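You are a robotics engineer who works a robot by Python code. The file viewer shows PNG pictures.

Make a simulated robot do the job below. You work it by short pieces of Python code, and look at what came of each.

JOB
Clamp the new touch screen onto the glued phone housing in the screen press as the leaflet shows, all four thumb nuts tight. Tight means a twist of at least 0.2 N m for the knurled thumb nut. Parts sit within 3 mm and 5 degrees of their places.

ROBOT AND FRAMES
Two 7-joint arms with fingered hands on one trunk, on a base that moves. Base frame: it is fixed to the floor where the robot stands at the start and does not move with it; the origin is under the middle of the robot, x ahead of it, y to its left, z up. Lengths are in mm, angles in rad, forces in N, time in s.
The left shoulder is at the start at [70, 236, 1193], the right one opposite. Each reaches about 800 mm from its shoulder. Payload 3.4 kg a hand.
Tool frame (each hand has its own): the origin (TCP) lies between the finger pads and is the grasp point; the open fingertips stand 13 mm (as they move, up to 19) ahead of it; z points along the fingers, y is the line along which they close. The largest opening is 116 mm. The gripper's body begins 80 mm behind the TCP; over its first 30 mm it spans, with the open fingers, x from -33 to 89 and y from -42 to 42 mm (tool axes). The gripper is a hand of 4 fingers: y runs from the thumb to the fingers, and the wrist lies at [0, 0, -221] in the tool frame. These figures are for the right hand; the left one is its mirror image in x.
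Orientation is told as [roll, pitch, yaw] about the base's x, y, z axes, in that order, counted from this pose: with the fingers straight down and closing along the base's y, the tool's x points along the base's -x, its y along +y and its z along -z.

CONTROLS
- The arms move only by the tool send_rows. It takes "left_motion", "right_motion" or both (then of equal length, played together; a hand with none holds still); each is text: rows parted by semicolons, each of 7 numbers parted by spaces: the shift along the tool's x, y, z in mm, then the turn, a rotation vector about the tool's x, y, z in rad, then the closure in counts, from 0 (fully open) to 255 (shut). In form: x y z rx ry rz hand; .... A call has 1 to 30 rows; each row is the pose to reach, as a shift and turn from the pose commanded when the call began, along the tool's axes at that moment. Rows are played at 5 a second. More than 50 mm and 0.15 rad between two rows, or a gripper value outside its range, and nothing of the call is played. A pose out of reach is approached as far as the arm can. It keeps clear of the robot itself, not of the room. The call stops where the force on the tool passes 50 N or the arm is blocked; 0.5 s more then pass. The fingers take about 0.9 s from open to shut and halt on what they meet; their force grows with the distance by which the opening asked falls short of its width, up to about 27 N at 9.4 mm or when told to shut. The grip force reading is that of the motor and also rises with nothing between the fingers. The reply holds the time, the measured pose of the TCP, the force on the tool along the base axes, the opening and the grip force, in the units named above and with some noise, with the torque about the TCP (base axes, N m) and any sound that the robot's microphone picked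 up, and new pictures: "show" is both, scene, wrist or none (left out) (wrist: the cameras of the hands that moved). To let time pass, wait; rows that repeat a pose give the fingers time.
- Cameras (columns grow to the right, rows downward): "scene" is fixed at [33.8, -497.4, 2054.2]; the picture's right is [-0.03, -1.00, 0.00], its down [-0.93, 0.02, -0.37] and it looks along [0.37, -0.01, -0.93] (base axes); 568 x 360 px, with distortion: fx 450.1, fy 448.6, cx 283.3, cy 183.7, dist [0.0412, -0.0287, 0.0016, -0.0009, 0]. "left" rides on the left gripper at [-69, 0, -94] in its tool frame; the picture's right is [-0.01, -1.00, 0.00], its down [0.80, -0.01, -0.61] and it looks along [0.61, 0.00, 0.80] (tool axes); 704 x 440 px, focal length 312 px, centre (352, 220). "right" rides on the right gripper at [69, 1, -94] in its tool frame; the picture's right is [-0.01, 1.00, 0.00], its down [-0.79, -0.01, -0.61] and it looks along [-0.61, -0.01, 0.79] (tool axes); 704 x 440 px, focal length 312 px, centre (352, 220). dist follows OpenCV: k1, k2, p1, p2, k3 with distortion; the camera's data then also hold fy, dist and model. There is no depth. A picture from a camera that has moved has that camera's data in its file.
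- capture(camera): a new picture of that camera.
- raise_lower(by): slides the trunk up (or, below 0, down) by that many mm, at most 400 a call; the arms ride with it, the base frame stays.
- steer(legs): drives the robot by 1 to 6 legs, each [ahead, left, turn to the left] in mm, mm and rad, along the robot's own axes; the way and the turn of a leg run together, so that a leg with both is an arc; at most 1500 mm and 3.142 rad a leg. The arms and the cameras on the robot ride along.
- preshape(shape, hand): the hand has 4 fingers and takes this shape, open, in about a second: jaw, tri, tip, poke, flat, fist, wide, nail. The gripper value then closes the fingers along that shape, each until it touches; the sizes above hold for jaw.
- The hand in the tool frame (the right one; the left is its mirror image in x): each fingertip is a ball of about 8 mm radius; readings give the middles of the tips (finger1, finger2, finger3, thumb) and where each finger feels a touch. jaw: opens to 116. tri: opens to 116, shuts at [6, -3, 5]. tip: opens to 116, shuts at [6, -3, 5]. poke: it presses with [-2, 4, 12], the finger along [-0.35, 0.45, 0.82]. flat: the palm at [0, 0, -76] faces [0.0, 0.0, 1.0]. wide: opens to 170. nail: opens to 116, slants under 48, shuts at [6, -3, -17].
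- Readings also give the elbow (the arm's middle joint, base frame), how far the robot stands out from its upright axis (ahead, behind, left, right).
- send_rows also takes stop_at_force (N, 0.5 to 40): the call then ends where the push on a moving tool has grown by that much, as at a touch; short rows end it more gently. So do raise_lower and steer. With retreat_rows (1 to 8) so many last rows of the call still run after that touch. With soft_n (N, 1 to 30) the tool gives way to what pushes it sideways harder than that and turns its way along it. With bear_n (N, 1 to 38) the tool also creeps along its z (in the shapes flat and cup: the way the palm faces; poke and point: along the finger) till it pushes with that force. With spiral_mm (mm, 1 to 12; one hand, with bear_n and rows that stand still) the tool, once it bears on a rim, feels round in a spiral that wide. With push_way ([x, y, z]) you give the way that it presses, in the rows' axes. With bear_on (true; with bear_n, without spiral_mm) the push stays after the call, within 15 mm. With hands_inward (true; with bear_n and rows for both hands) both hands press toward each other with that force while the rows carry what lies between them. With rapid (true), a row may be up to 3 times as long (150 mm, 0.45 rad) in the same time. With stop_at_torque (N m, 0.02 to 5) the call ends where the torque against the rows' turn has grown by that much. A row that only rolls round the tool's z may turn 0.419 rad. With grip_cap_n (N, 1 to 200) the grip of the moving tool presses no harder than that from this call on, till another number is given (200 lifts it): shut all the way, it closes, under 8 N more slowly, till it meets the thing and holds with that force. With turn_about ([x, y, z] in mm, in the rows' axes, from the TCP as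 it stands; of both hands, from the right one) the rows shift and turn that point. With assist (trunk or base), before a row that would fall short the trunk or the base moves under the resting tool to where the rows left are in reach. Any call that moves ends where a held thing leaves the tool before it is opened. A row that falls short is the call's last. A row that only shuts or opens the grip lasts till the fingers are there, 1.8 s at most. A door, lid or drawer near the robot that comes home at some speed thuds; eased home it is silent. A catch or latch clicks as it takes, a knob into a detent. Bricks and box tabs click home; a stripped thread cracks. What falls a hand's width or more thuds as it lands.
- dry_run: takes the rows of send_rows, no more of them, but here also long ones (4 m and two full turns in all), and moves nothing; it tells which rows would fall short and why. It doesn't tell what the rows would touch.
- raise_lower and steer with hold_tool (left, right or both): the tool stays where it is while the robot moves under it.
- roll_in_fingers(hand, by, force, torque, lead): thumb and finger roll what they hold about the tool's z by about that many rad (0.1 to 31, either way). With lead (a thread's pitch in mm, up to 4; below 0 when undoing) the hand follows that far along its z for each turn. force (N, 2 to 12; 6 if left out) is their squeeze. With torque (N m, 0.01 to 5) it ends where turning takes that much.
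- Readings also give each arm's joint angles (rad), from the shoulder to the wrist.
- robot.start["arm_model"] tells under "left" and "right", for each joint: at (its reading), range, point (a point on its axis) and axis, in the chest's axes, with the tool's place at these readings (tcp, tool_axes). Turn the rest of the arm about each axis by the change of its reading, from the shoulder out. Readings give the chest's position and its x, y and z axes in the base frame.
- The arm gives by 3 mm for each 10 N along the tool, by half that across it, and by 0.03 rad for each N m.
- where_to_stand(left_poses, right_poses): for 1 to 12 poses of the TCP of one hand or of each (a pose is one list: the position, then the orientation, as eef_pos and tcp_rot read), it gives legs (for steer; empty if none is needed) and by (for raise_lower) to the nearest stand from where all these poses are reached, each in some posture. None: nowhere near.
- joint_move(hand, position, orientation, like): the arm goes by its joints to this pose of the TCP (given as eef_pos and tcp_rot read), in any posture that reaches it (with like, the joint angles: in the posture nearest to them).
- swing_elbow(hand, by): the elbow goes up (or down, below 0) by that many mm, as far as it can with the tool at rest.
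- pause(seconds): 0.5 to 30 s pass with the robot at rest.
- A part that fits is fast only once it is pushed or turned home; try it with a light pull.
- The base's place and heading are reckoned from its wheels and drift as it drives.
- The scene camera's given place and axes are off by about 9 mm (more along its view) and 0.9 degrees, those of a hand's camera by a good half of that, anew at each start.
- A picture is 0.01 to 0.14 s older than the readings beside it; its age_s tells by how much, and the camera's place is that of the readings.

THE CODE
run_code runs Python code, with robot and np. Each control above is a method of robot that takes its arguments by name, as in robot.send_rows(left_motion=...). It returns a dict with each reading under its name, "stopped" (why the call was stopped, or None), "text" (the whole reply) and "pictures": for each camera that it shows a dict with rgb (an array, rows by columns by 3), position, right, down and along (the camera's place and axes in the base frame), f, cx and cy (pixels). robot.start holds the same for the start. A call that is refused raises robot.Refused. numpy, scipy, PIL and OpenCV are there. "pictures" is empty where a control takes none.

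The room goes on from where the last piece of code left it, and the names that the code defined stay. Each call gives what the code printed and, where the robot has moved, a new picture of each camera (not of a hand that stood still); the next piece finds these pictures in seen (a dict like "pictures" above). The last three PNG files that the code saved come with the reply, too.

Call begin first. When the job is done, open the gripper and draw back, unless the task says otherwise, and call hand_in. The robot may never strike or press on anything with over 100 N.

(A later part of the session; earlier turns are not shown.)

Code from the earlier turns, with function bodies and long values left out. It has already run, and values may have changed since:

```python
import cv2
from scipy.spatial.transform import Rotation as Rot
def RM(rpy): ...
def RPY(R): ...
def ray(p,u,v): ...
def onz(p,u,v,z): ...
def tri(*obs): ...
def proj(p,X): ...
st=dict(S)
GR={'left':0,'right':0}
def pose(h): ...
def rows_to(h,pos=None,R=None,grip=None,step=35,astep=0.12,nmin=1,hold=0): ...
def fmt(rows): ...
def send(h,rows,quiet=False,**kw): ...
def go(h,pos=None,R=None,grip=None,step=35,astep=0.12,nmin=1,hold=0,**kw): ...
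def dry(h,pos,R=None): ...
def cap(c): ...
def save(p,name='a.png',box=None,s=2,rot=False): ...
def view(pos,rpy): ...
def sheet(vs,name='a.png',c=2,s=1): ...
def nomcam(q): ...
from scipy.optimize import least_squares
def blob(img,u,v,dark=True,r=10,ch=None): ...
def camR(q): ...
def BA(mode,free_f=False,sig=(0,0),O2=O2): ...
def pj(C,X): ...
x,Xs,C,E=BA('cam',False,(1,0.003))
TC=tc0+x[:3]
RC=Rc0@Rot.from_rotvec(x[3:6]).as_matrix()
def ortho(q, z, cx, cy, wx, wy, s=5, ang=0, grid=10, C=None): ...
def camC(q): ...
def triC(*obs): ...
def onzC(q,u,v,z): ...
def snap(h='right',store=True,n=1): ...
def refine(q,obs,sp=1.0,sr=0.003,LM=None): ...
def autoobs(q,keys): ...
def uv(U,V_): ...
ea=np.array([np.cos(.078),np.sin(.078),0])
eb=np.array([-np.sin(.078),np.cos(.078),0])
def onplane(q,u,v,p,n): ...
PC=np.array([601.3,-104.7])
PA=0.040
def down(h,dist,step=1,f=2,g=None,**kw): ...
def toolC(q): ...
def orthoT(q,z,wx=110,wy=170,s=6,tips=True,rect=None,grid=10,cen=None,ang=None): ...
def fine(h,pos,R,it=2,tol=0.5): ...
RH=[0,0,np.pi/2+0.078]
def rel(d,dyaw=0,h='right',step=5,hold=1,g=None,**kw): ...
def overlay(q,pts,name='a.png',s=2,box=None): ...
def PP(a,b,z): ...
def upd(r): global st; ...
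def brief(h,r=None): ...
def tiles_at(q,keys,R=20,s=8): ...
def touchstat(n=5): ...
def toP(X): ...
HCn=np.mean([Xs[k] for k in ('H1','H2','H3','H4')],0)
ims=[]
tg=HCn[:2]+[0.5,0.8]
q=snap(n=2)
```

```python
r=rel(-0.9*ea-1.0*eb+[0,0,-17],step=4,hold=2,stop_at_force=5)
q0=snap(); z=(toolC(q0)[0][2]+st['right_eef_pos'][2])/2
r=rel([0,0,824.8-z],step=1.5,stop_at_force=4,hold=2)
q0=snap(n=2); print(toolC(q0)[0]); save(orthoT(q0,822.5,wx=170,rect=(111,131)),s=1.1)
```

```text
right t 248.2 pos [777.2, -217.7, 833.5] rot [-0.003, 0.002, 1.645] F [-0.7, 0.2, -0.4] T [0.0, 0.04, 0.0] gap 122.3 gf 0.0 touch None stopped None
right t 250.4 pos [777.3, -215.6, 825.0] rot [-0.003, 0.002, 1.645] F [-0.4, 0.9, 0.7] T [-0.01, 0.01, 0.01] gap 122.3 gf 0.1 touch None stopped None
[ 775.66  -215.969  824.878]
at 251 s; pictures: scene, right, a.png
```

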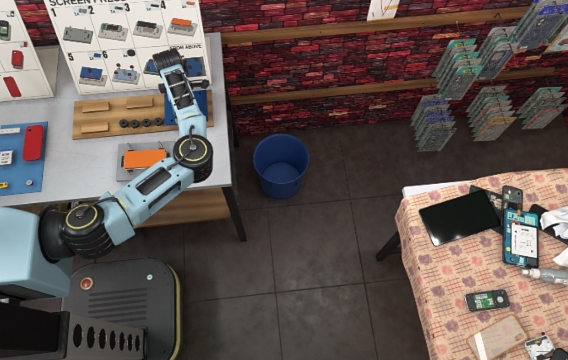

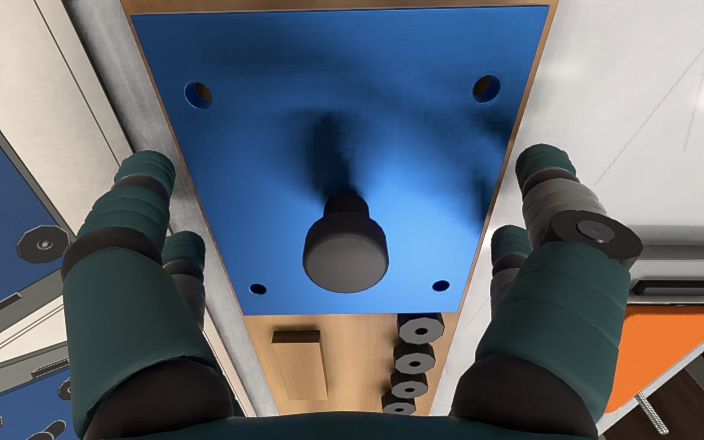

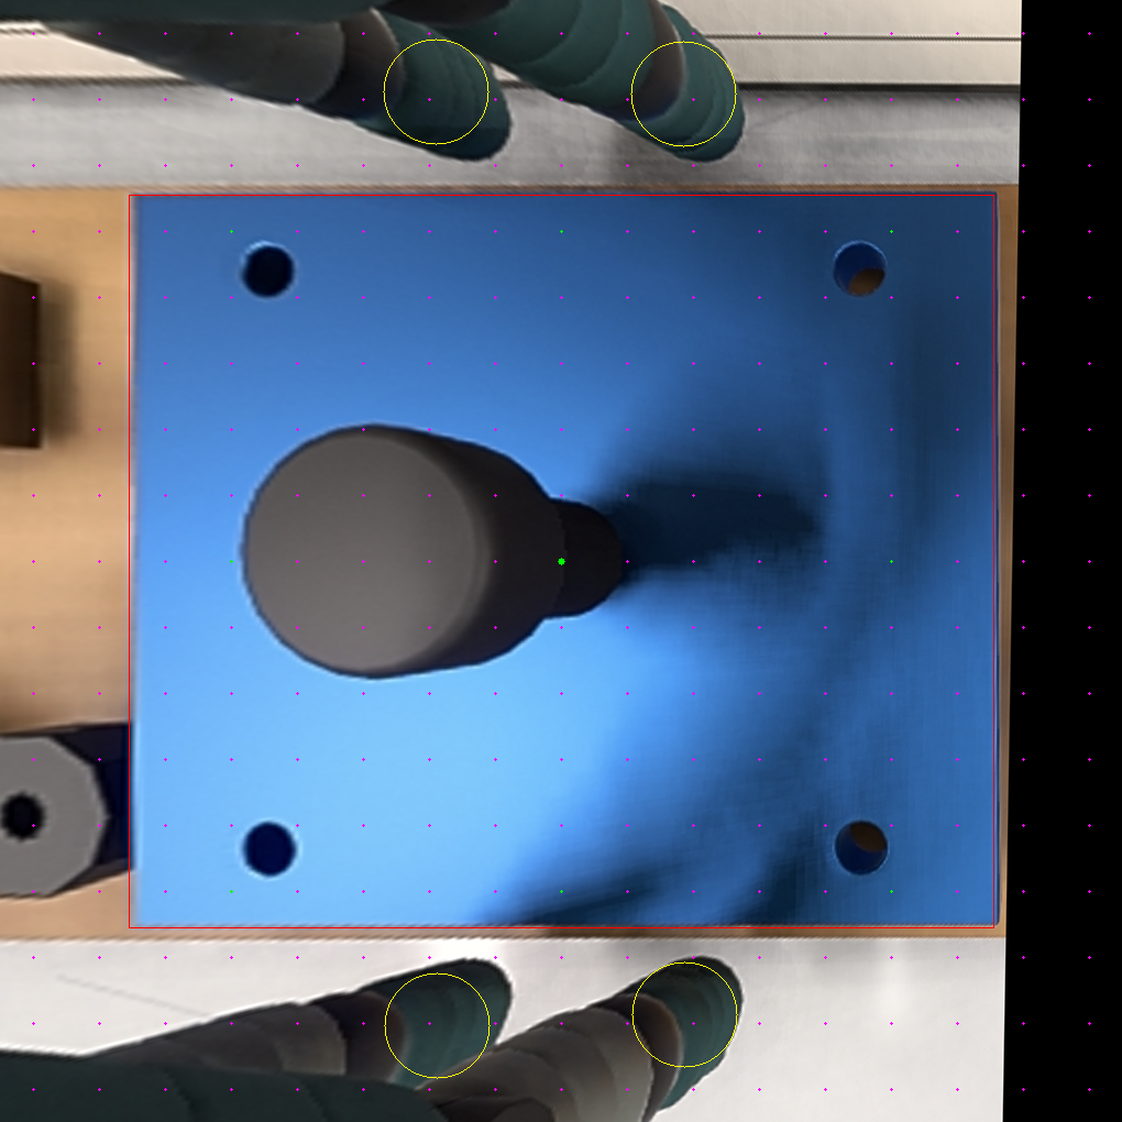

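```python
r=send('right',[[0]*6+[g] for g in (80,88,96,110,125,125,125)],grip_cap_n=20)
touchstat(3)
qg=snap(n=2)
r=rel([0,0,7],step=1.5)
touchstat(3)
q=snap(n=2)
save(orthoT(q,toolC(q)[0][2]-2.3,wx=170,rect=(111,131)),'b.png',s=1.1); sheet([qg,q])
```

```text
right t 252.9 pos [777.7, -214.7, 825.8] rot [-0.003, 0.002, 1.647] F [1.0, 0.3, 2.5] T [0.03, 0.0, 0.02] gap 112.4 gf 19.3 touch [[18.9, 56.3, 1.7], [-18.4, 56.3, 1.7], [-18.5, -55.6, 2.0], [18.9, -56.7, 3.2]] stopped None
right t 253.8 pos [777.7, -214.7, 825.8] rot [-0.003, 0.002, 1.647] F [0.5, -0.2, 3.1] T [0.03, -0.01, 0.02] gap 112.4 gf 20.0 touch [[18.2, 55.4, 2.3], [-19.0, 56.6, 2.2], [-18.4, -55.4, 2.1], [18.5, -55.5, 2.2]] stopped None
tips [[18.7, 61.4, 6.0], [-18.8, 62.2, 5.9], [-18.8, -62.7, 6.7], [19.2, -62.3, 5.1]]
touch mean [[18.7, 55.7, 2.2], [-19.0, 56.2, 2.3], [-18.7, -55.8, 1.9], [18.9, -55.8, 2.0]]
right t 256.1 pos [777.6, -216.1, 832.2] rot [-0.005, 0.0, 1.645] F [-0.3, 0.1, -2.9] T [-0.02, -0.04, -0.01] gap 112.4 gf 20.2 touch [[19.1, 55.6, 2.0], [-19.1, 56.3, 2.1], [-19.2, -56.0, 1.5], [19.3, -56.7, 3.3]] stopped None
right t 257.0 pos [777.7, -216.2, 832.4] rot [-0.005, 0.0, 1.645] F [-0.3, 0.8, -2.9] T [0.0, 0.0, -0.01] gap 112.4 gf 20.1 touch [[18.9, 55.9, 2.1], [-19.1, 55.9, 1.5], [-19.0, -55.3, 2.8], [19.2, -56.2, 2.6]] stopped None
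tips [[18.7, 61.4, 6.0], [-18.8, 62.2, 5.9], [-18.8, -62.7, 6.7], [19.2, -62.3, 5.1]]
touch mean [[18.9, 56.0, 2.1], [-19.1, 55.7, 1.8], [-18.6, -55.9, 2.6], [18.8, -56.0, 2.7]]
at 258 s; pictures: scene, right, b.png, a.png
```

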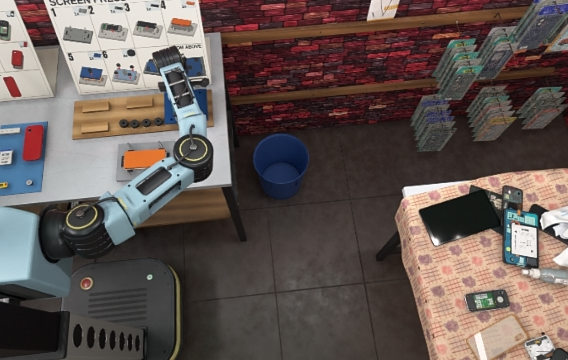

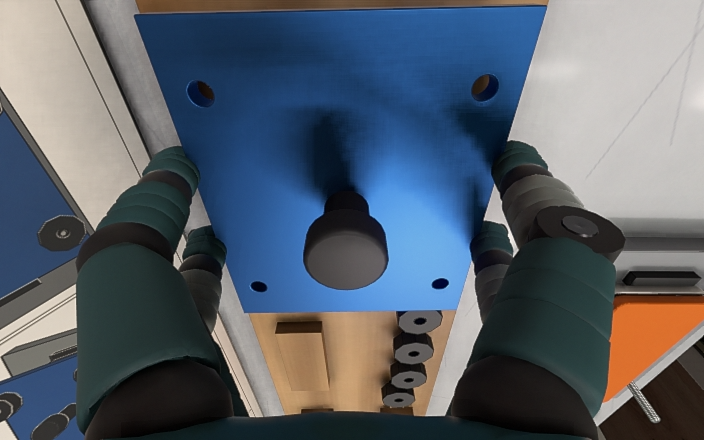

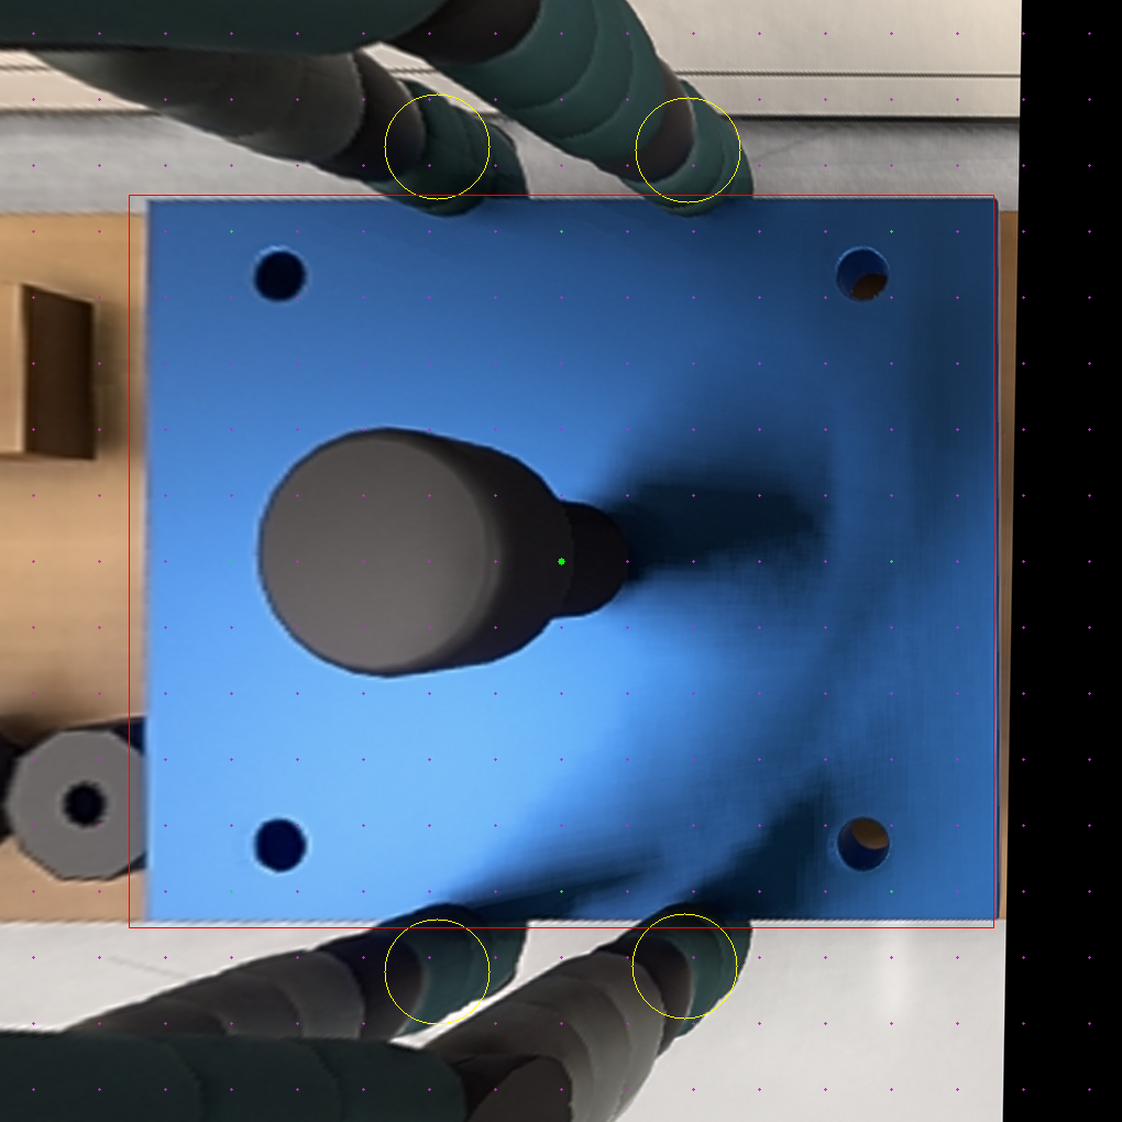

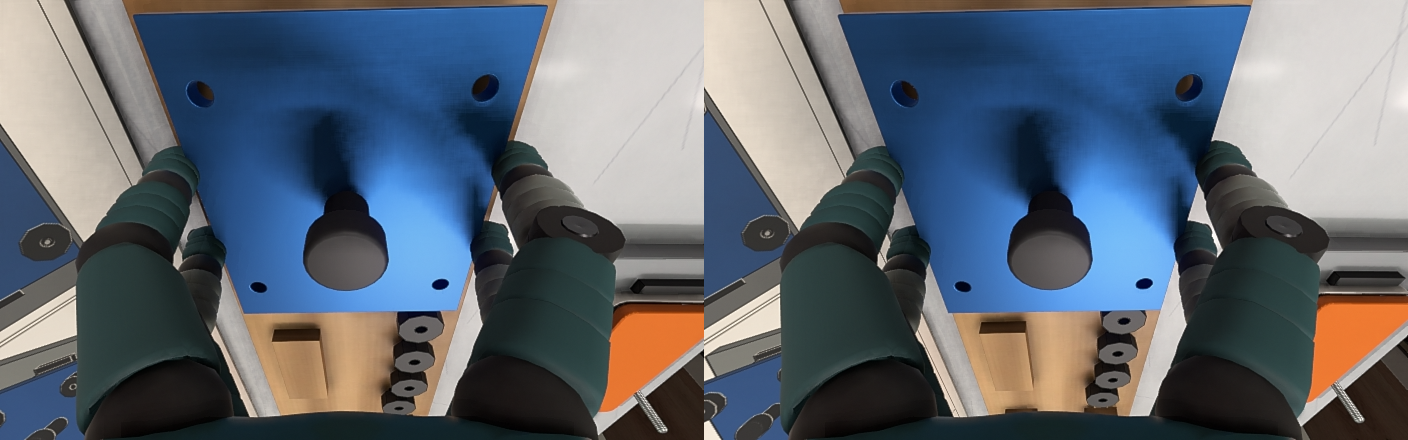

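```python
def hole(img,u,v,r):
    # ellipse fit to the rim of a plate hole, by the strongest radial edge
    g=cv2.GaussianBlur(img[...,2].astype(np.float32),(0,0),0.6)
    for it in range(2):
        pts=[]
        for t in np.linspace(0,2*np.pi,48,endpoint=False):
            rr=np.arange(0.35*r,1.5*r,0.25); xs=(u+rr*np.cos(t)).astype(np.float32); ys=(v+rr*np.sin(t)).astype(np.float32)
            p=cv2.remap(g,xs[None],ys[None],cv2.INTER_LINEAR)[0]; d=np.diff(p); 
            w=d*(rr[1:]/r); k=np.argmax(w); pts.append((xs[k]+.125*np.cos(t),ys[k]+.125*np.sin(t)))
        pts=np.array(pts,np.float32); e=cv2.fitEllipse(pts); u,v=e[0]
    return (u,v)
def holes(q): return np.array([hole(q['rgb'],*p) for p in ((201,94,13),(485,87,13),(259,287,8),(440,284,8))])
h0=holes(q); upd(robot.pause(seconds=4)); q=snap(n=2); h1=holes(q); print(h0,h1-h0,holes(qg)-h0)
HP=np.array([[45,-44,0],[45,44,0],[-45,-44,0],[-45,44,0]],float)
def platefit(h):
    def f(e): return np.r_[(pj((TC,RC),Rot.from_rotvec(e[3:]).apply(HP)+e[:3])-h).ravel(),e[3:5]*20]
    s=least_squares(f,np.zeros(6)); print('plate in tool',s.x,s.fun); return s.x
ep=platefit(h1)
sheet(tiles_at(q,list(h1)),c=4); print(h1-np.round(h1))
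```

```text
[[200.487  93.604]
 [484.57   87.359]
 [258.591 286.257]
 [439.824 283.24 ]] [[ 0.103 -0.029]
 [ 0.005  0.091]
 [-0.011 -0.145]
 [-0.067 -0.07 ]] [[-0.418  0.135]
 [ 0.334  0.217]
 [-0.209  0.68 ]
 [ 0.149  0.723]]
plate in tool [ 0.257 -0.159  4.368 -0.005 -0.    -0.002] [-0.001 -0.026 -0.033  0.068 -0.083  0.004  0.137 -0.07  -0.104 -0.004]
[[-0.41  -0.425]
 [-0.425  0.45 ]
 [-0.42   0.112]
 [-0.242  0.17 ]]
at 262 s; pictures: scene, a.png
```

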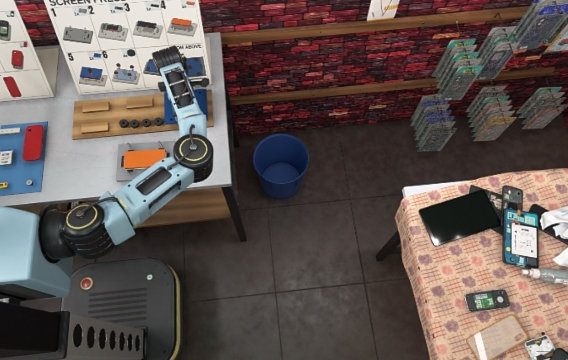

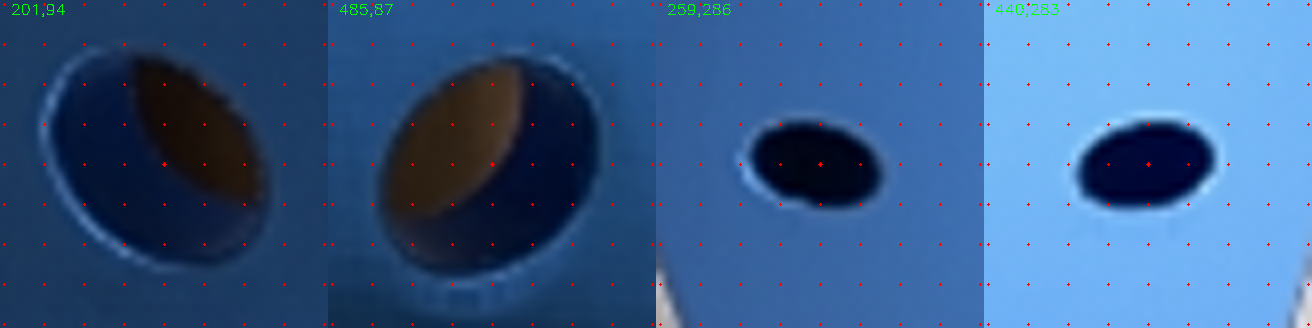

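```python
RL=[0,0,np.pi/2+PA]
rel([0,0,55],step=8,quiet=True)
tg=PC+np.array([0.4,1.0])
go('right',[*tg,888],RL,step=15,hold=2)
go('right',[*tg,866],RL,step=4,hold=2,stop_at_force=5)
q=snap(n=2); brief('right'); print(toolC(q)[0],RPY(toolC(q)[1])); print(holes(q)-h1)
sheet(tiles_at(q,['N1','N2','N3','N4']),'b.png',c=4)
```

```text
right t 267.9 pos [602.2, -104.4, 890.5] rot [0.003, 0.001, 1.61] F [-0.4, -0.1, -3.4] T [0.02, 0.03, -0.06] gap 112.4 gf 20.3 touch [[18.6, 56.3, 2.8], [-18.7, 55.5, 3.4], [-19.4, -56.6, 4.0], [18.9, -55.4, 2.7]] stopped None
right t 269.9 pos [601.7, -104.0, 865.8] rot [-0.001, 0.0, 1.613] F [0.4, 0.0, -2.8] T [0.01, -0.03, 0.0] gap 112.4 gf 20.1 touch [[19.1, 55.7, 2.9], [-19.3, 55.3, 2.9], [-19.2, -55.6, 3.9], [18.3, -55.7, 3.8]] stopped None
right t 270.4 pos [601.7, -104.0, 865.9] rot [-0.001, 0.0, 1.613] F [0.3, -0.2, -3.2] T [0.0, 0.01, -0.03] gap 112.3 gf 19.9 touch [[19.2, 55.2, 3.2], [-19.2, 56.4, 2.6], [-18.5, -56.0, 3.2], [19.1, -55.2, 3.7]] stopped None
[ 601.417 -103.885  865.361] [-0.002  0.001  1.614]
[[ 2.222 -1.687]
 [-1.763 -1.369]
 [ 0.574 -2.534]
 [-0.843 -2.161]]
at 270 s; pictures: scene, right, b.png
```

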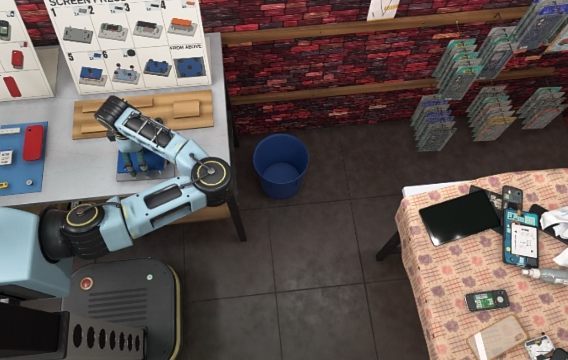

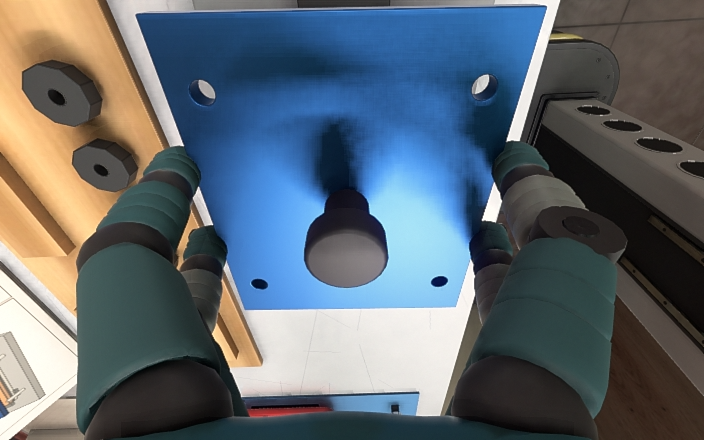

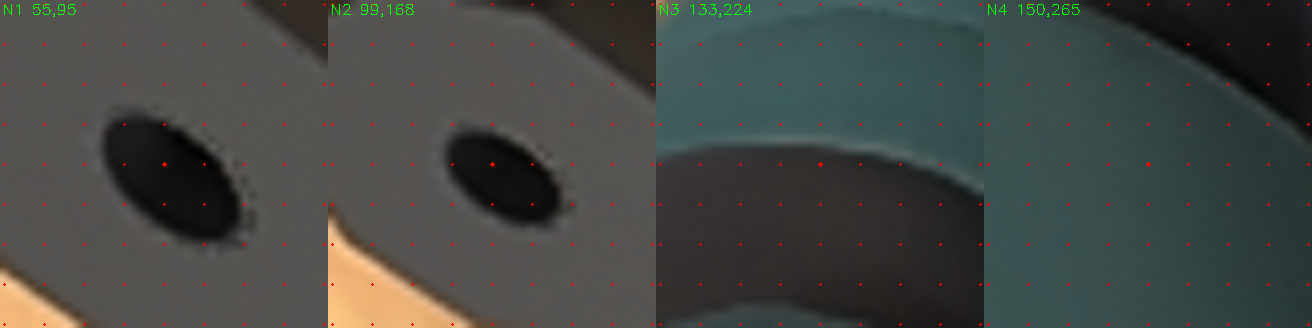

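```python
def nutobs(q,keys): return {k:blob(q['rgb'],*pj(q['C'],Xs[k]),True,13) for k in keys}
refine(q,nutobs(q,['N1','N2']),sp=0.8,sr=0.002)
def plate_off(q):
    e=platefit(holes(q)); t,R=toolC(q)
    Hb=Rot.from_rotvec(e[3:]).apply(HP+[0,0,8])+e[:3]
    W=np.array([toP(t+R@h) for h in Hb]); print('hole bottoms in press frame\n',W); return W
W=plate_off(q)
save(ortho(q,816,*PP(0,-66,0)[:2],150,30,s=8,ang=PA),'a.png',s=1)
```

```text
refine [ 0.236 -0.719 -0.077 -0.    -0.    -0.   ] res [-0.018 -0.009  0.005 -0.031]
plate in tool [ 0.256 -0.166  5.976 -0.007 -0.003 -0.001] [-0.029 -0.082 -0.056  0.131 -0.048  0.028  0.18  -0.105 -0.132 -0.057]
hole bottoms in press frame
 [[ 44.675 -44.989 851.019]
 [-43.323 -45.335 851.417]
 [ 44.322  45.01  851.201]
 [-43.676  44.664 851.598]]
at 270 s; pictures: a.png
```

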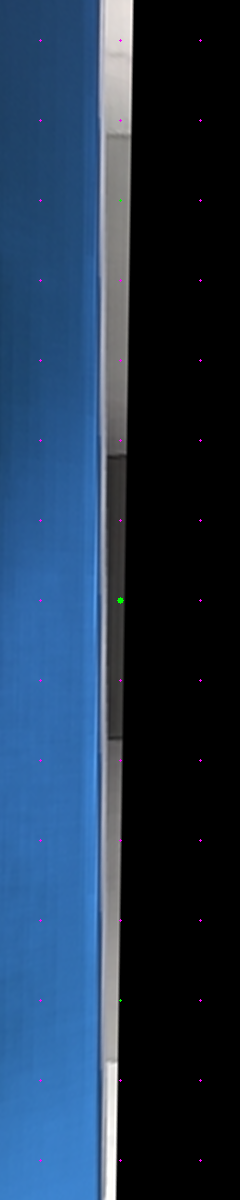

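```python
r=send('right',[[0,0.2,1.0*i,0,0,0.003,125] for i in range(1,13)]+[[0,0.2,12,0,0,0.003,125]]*2,stop_at_force=4)
q=snap(n=2); brief('right'); print(toolC(q)[0]); save(q,s=2,box=(100,0,600,330))
```

```text
right t 273.4 pos [600.8, -104.5, 853.7] rot [-0.002, 0.0, 1.611] F [-0.4, 0.2, -3.6] T [0.01, 0.01, -0.03] gap 112.3 gf 20.0 touch [[19.1, 55.8, 3.2], [-18.9, 56.1, 2.6], [-19.4, -55.8, 3.8], [19.4, -56.8, 4.2]] stopped None
right t 273.9 pos [600.7, -104.5, 853.3] rot [-0.002, 0.0, 1.611] F [0.1, 0.1, -3.2] T [0.03, -0.01, -0.03] gap 112.3 gf 20.3 touch [[19.2, 55.8, 3.2], [-19.4, 56.2, 3.3], [-19.1, -56.1, 3.5], [18.7, -55.8, 3.6]] stopped None
[ 601.782 -105.917  853.334]
at 274 s; pictures: scene, right, a.png
```

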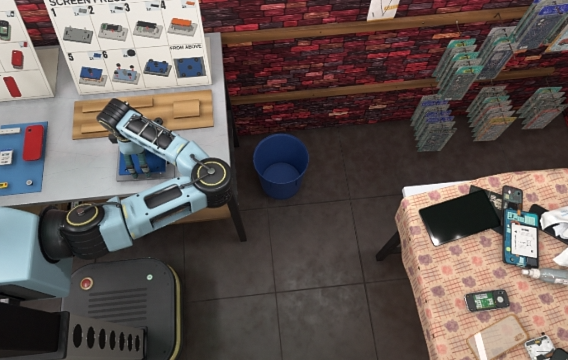

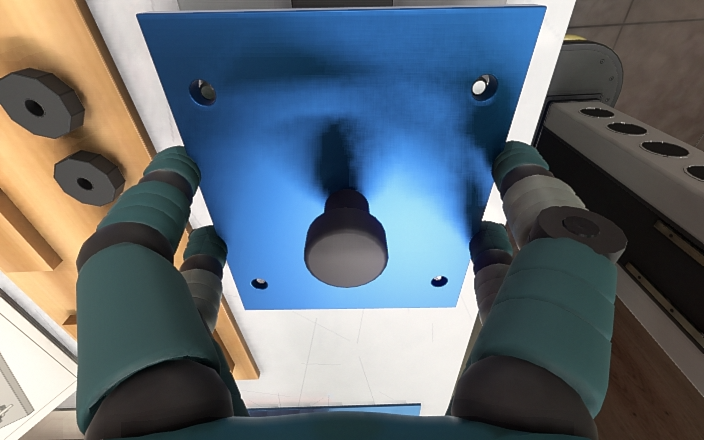

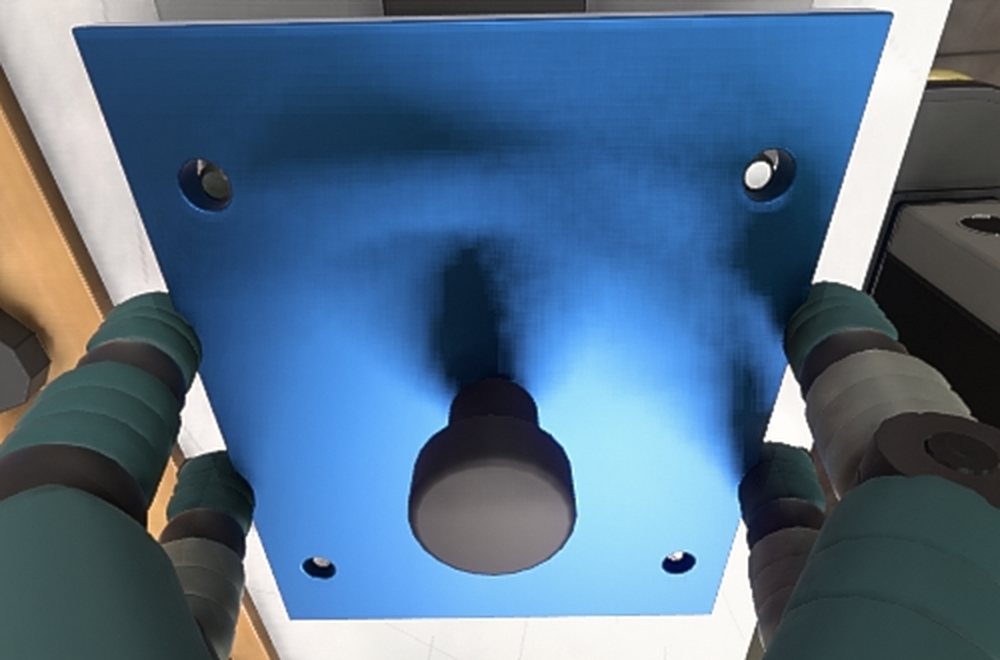

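```python
r=down('right',18,0.9,4)
upd(robot.pause(seconds=0.6)); brief('right')
q=snap(n=2); print(toolC(q)[0]); save(q,s=2,box=(100,0,600,330))
```

```text
right t 278.4 pos [601.7, -103.7, 839.5] rot [-0.005, -0.003, 1.613] F [-0.1, -0.6, -1.2] T [0.07, -0.07, 0.03] gap 112.1 gf 20.4 touch [[19.0, 55.5, 2.6], [-19.7, 55.6, 2.9], [-18.9, -56.6, 3.9], [19.5, -55.2, 3.6]] stopped stopped in row 20 (right hand): the force on the tool changed by as much as was asked; the commanded pose now lies on the row's line, as far along as the tool got
right t 279.0 pos [601.6, -103.7, 839.5] rot [-0.005, -0.003, 1.613] F [0.1, 0.0, 0.7] T [0.07, -0.08, 0.02] gap 112.1 gf 20.3 touch [[19.2, 56.0, 3.2], [-18.6, 56.6, 2.7], [-19.0, -56.2, 3.8], [19.5, -56.2, 3.3]] stopped None
[ 601.327 -105.527  839.371]
at 280 s; pictures: scene, right, a.png
```

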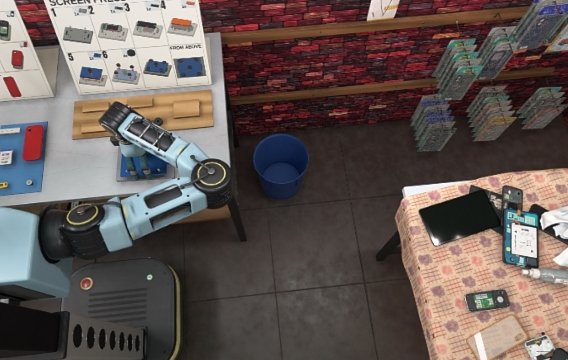

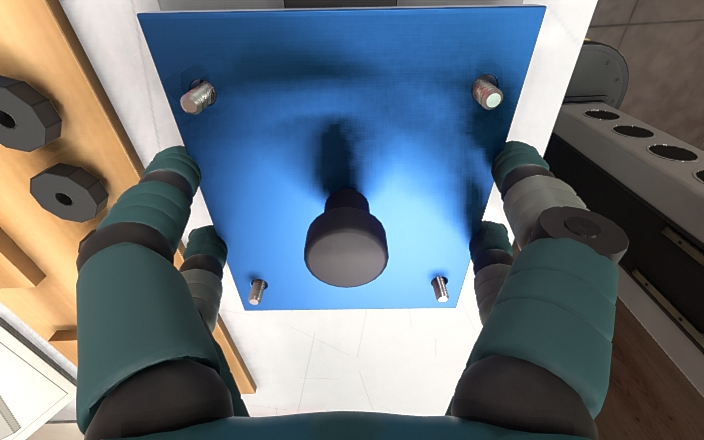

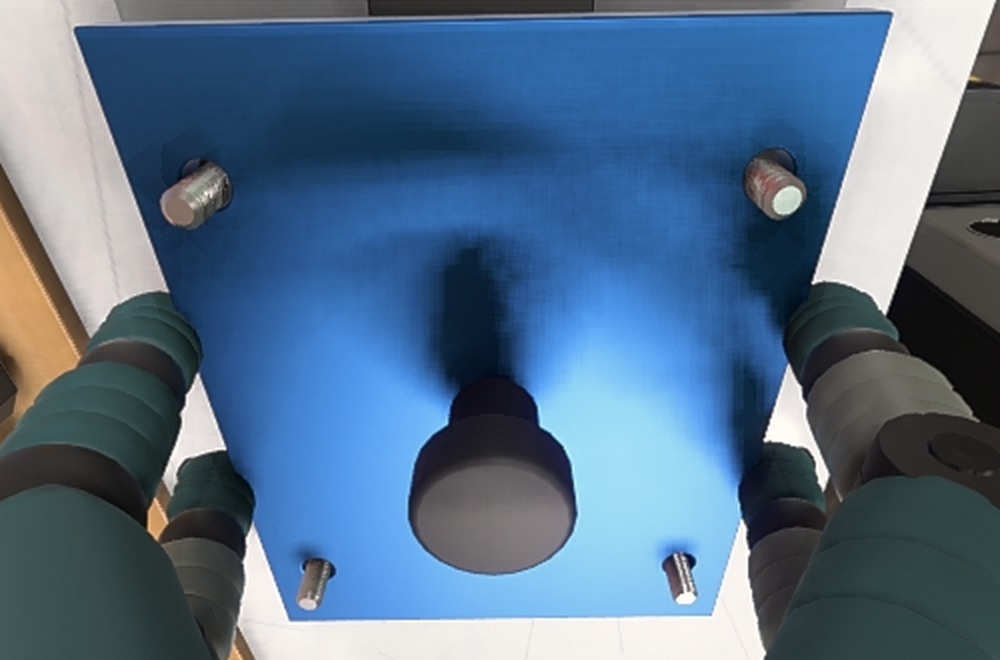

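```python
r=send('right',[[0]*6+[g] for g in (105,95,85,76,68,68)])
rel([0,0,45],step=6,quiet=True)
go('right',[PC[0],PC[1]-10,895],[0,0.25,np.pi/2+PA],hold=1)
q=snap(n=2); ql_top=q
sheet(tiles_at(q,['SFR','SNR','SFL','SNL'],R=12,s=10),'a.png',c=4)
save(orthoT(q,833.3,wx=140,wy=190,rect=(111,131),cen=PC,ang=PA,tips=False),'b.png',s=1.1)
```

```text
right t 282.1 pos [601.4, -103.7, 839.3] rot [-0.003, -0.002, 1.613] F [-0.6, -0.3, 0.1] T [0.0, -0.01, -0.02] gap 128.1 gf 0.0 touch None stopped None
right t 285.2 pos [601.9, -115.5, 894.4] rot [0.0, 0.249, 1.611] F [0.6, -0.1, -0.2] T [-0.01, 0.01, 0.04] gap 127.8 gf 0.1 touch None stopped None
at 286 s; pictures: scene, right, a.png, b.png
```

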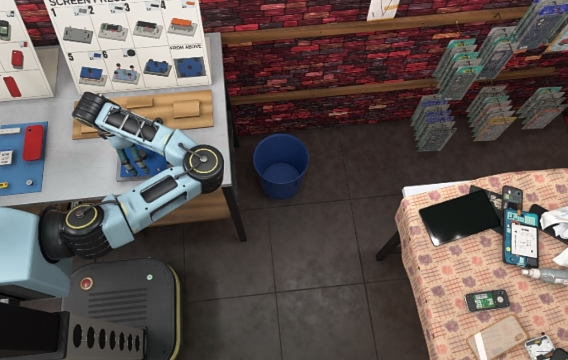

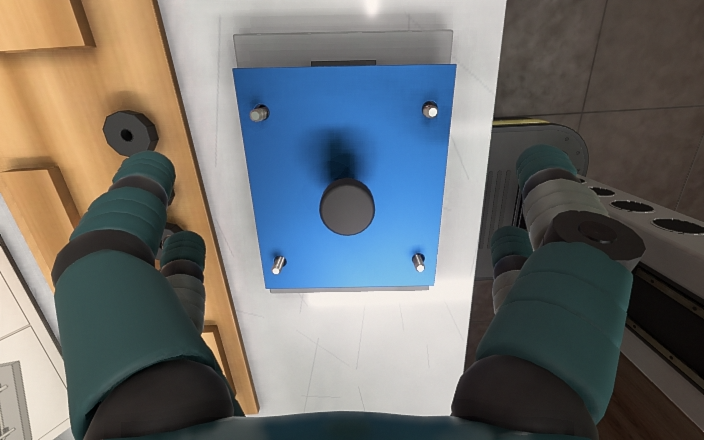

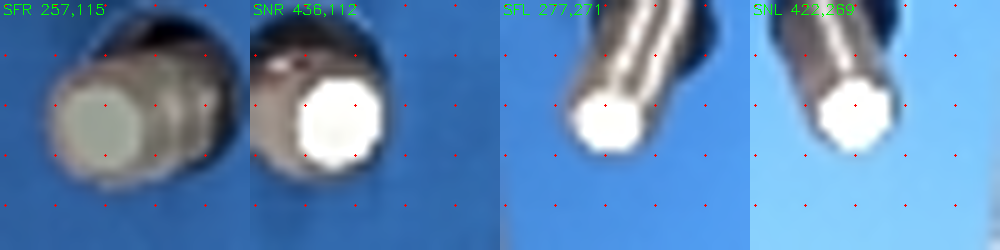

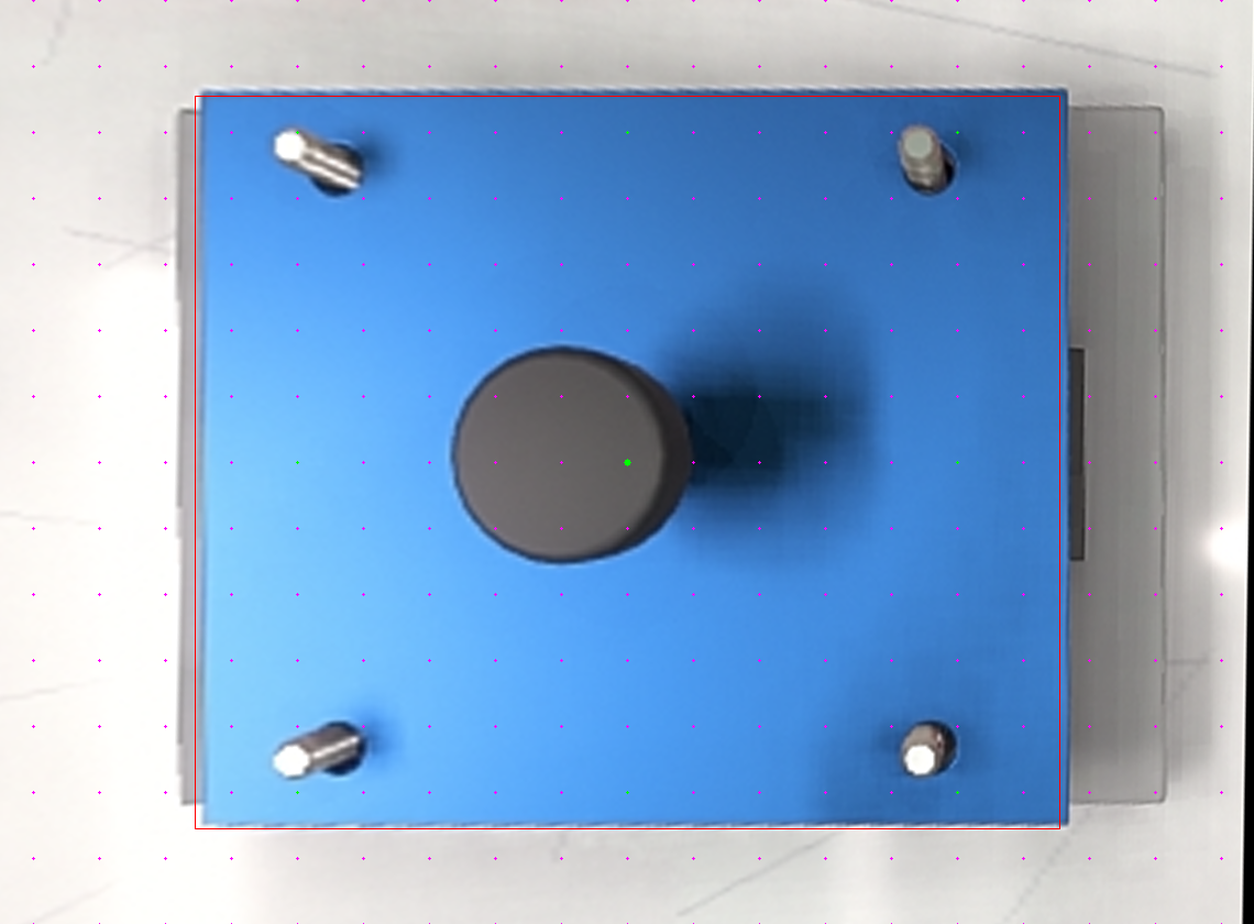

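```python
go('right',[680,-130,930],[0,0,0.8],hold=1)
upd(robot.preshape(shape='tip',hand='right')); GR['right']=0
send('right',[[0]*6+[190]]*2,grip_cap_n=200)
q=snap(store=False); qf=q
def onx(u,v,x=19):
    d=RC@np.array([(u-351.5)/311.6,(v-219.5)/311.6,1]); return TC+d*(x-TC[0])/d[0]
save(q,s=2)
try:
    r=upd(robot.roll_in_fingers(hand='right',by=0.6,force=4)); print(r['text'])
except robot.Refused as e: print('refused',e)
```

```text
right t 287.9 pos [678.2, -129.7, 929.8] rot [0.004, 0.003, 0.796] F [-0.5, -0.5, 0.1] T [0.0, 0.01, 0.0] gap 127.8 gf 0.0 touch None stopped None
right t 290.7 pos [678.1, -129.7, 929.8] rot [0.004, 0.002, 0.797] F [0.3, 0.2, 0.7] T [-0.01, 0.0, 0.05] gap 27.9 gf 0.1 touch None stopped None
time_s: 294.9
left_eef_pos: [638.7, 412.6, 1041.9]
left_tcp_rot: [-0.005, -0.003, 0.072]
left_force: [-0.5, -0.1, -0.3]
left_mean force: [-0.01, -0.29, 0.0]
left_torque: [0.0, 0.01, -0.04]
left_finger_gap: 115.7
left_grasp_force: 0.0
left_shape: jaw
left_fingertips: [[-18.2, 65.8, 5.3], [18.3, 66.2, 5.8], [19.3, -65.9, 4.9], [-19.0, -66.2, 5.0]]
left_joint angles: [1.822, 1.004, -1.436, 1.819, -1.351, 1.862, -0.714]
left_elbow: [411.4, 596.2, 1167.9]
right_eef_pos: [678.1, -129.7, 929.8]
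right_tcp_rot: [0.004, 0.002, 0.797]
right_force: [0.3, 0.5, -0.3]
right_mean force: [0.02, -0.09, -0.23]
right_torque: [0.0, -0.01, 0.0]
right_finger_gap: 0.0
right_grasp_force: 4.0
right_shape: tip
right_fingertips: [[18.8, 5.9, 5.0], [-18.8, 5.6, 5.1], [-19.5, -6.8, 4.4], [18.3, -6.6, 4.8]]
right_joint angles: [1.22, 1.112, -1.063, 1.901, 1.487, -1.801, -1.56]
right_elbow: [452.5, -325.0, 1086.4]
trunk travel left (down, up): [-629.0, 311.0]
robot x, y, heading: [209.8, 127.4, 0.068]
stands out: [543.0, 263.0, 519.0, 543.0]
chest position: [213.4, 131.3, 1122.1]
chest axes: [[0.9976, 0.069, -0.0026], [-0.069, 0.9976, 0.0001], [0.0026, 0.0, 1.0]]
fingers rolled: 0.0
strokes: 0
stopped: the jaws are shut, and hold nothing
at 295 s; pictures: scene, right, a.png
```

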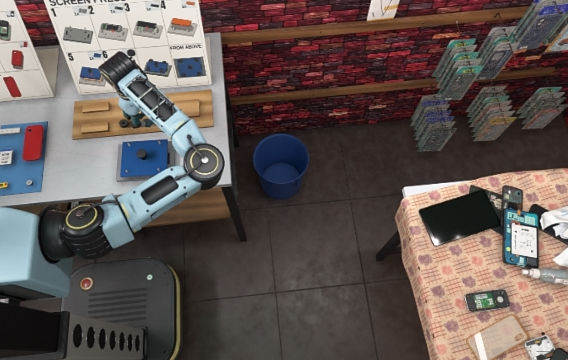

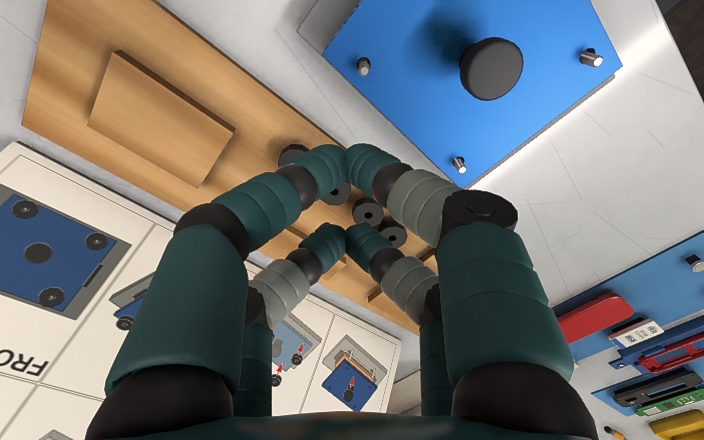

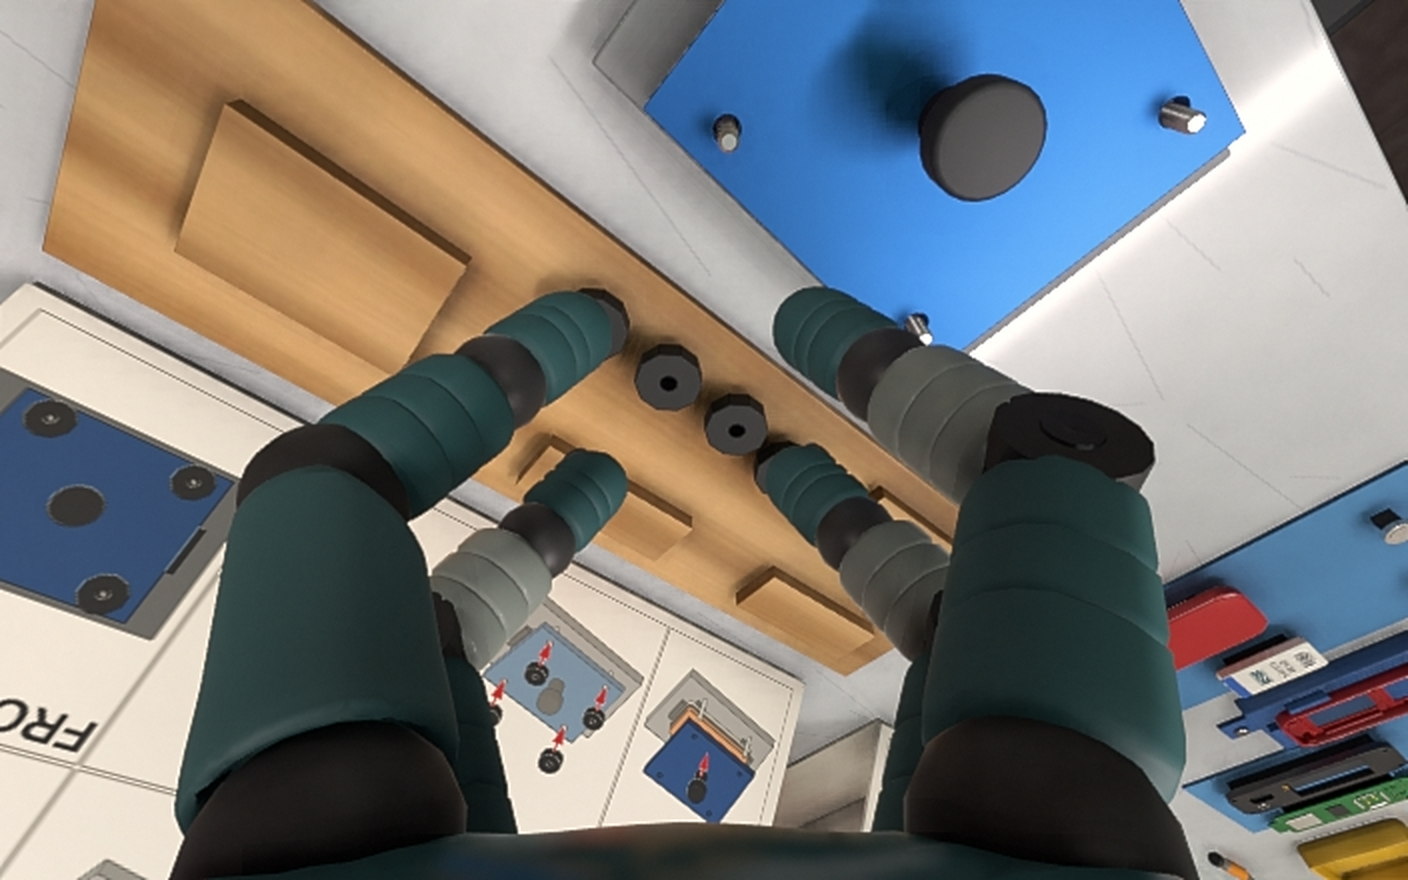

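```python
for n,(U,W_) in dict(tip=(578,335),k1=(500,382),k2=(325,492),tipR=(812,330),k1R=(882,376),k2R=(1068,465)).items(): print(n,onx(U/2,W_/2))
for U,W_ in [(570,292),(530,303),(487,332),(440,354),(395,362),(322,424),(270,440),(240,480)]: print('sil',onx(U/2,W_/2))
send('right',[[0]*6+[150]]*2,grip_cap_n=200)
N1=Xs['N1']; print(N1)
go('right',[N1[0]+25,N1[1]-75,880],[0,-0.5,1.45],hold=1)
q=snap(n=3); save(q,'a.png',box=(220,80,500,260),s=5,rot=True); print(pj(q['C'],N1))
```

```text
tip [ 19.    -20.377   4.555]
k1 [ 19.    -30.624 -10.974]
k2 [ 19.    -46.645 -36.772]
tipR [19.    21.931  4.687]
k1R [ 19.     30.734 -11.443]
k2R [ 19.     49.635 -34.298]
sil [ 19.    -24.813  23.306]
sil [ 19.    -31.982  18.44 ]
sil [ 19.    -37.336   6.426]
sil [ 19.    -43.401  -1.42 ]
sil [ 19.    -50.263  -3.878]
sil [ 19.    -54.212 -21.693]
sil [ 19.    -59.881 -25.389]
sil [ 19.    -59.123 -34.071]
right t 296.6 pos [678.1, -129.7, 929.8] rot [0.004, 0.002, 0.797] F [0.5, -0.9, -0.2] T [0.0, -0.02, 0.02] gap 47.4 gf 0.0 touch None stopped None
[ 729.67  -133.244  819.752]
right t 298.7 pos [755.5, -207.8, 882.2] rot [-0.003, -0.505, 1.452] F [0.4, -0.5, 0.0] T [0.0, 0.02, 0.03] gap 47.4 gf 0.0 touch None stopped None
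[400.599 178.667]
at 299 s; pictures: scene, right, a.png
```

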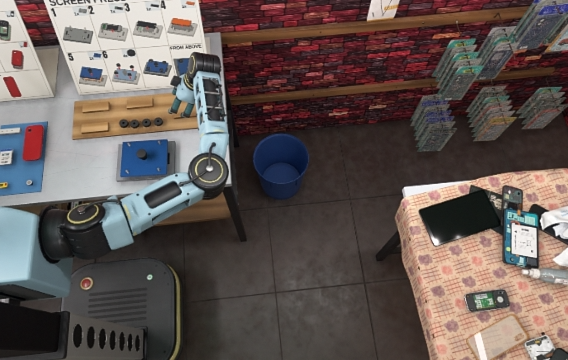

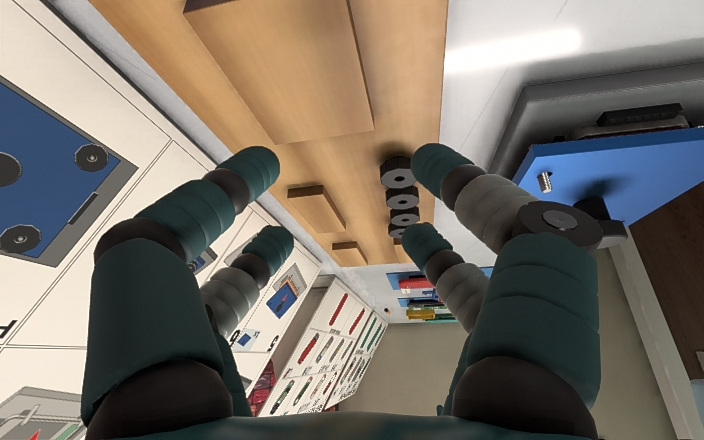

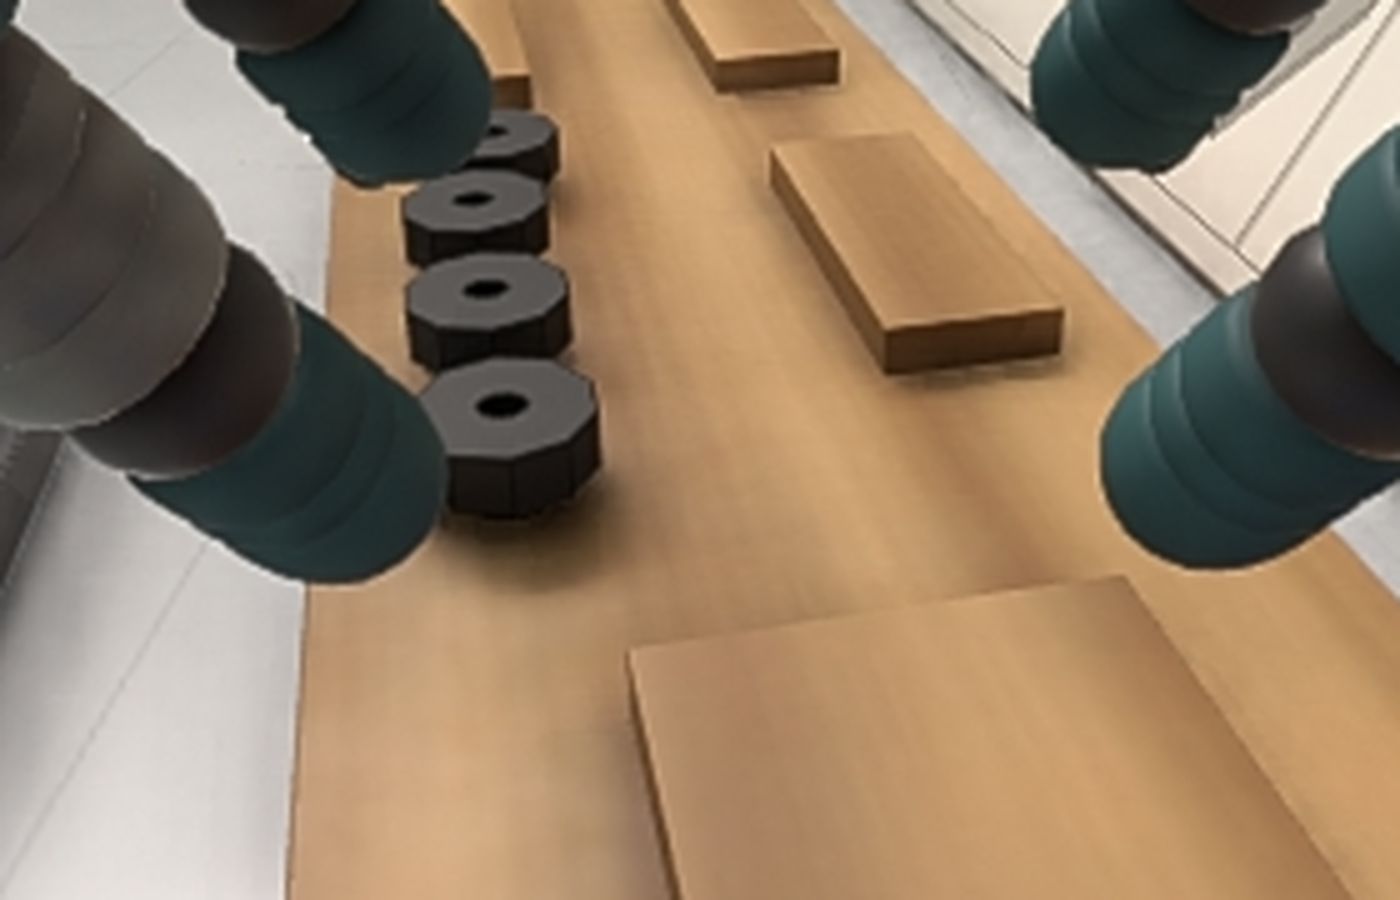

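```python
RN=[0,0,0.078]
go('right',[730,-160,890],[0,0,0.8],quiet=True)
upd(robot.preshape(shape='jaw',hand='right')); GR['right']=0
tg=N1[:2]+[0.6,1.0]
go('right',[*tg,880],RN,grip=212,hold=2,quiet=True)
go('right',[*tg,840],RN,step=8,hold=2)
q=snap(n=2); print(toolC(q)[0],st['right_fingertips'])
def nut_in_tool(q,z=819.65,guess=None):
    t,R=toolC(q); g=np.r_[t[:2],z] if guess is None else guess
    u,v=blob(q['rgb'],*pj(q['C'],g),True,16); X=onzC(q,u,v,z); return X-t,(u,v)
print(nut_in_tool(q,guess=N1))
save(orthoT(q,819.65,wx=110,wy=110,s=8),s=1)
```

```text
right t 306.1 pos [729.8, -131.9, 839.1] rot [0.0, 0.004, 0.08] F [0.3, 0.0, -0.2] T [-0.01, -0.01, 0.03] gap 18.9 gf 0.1 touch None stopped None
[ 729.347 -131.627  838.626] [[19.2, 17.4, 4.7], [-19.0, 18.5, 4.4], [-18.8, -16.2, 5.7], [19.2, -17.4, 3.5]]
(array([ -0.116,  -1.108, -18.976]), (np.float64(344.297931133396), np.float64(189.76663206374053)))
at 307 s; pictures: scene, right, a.png
```

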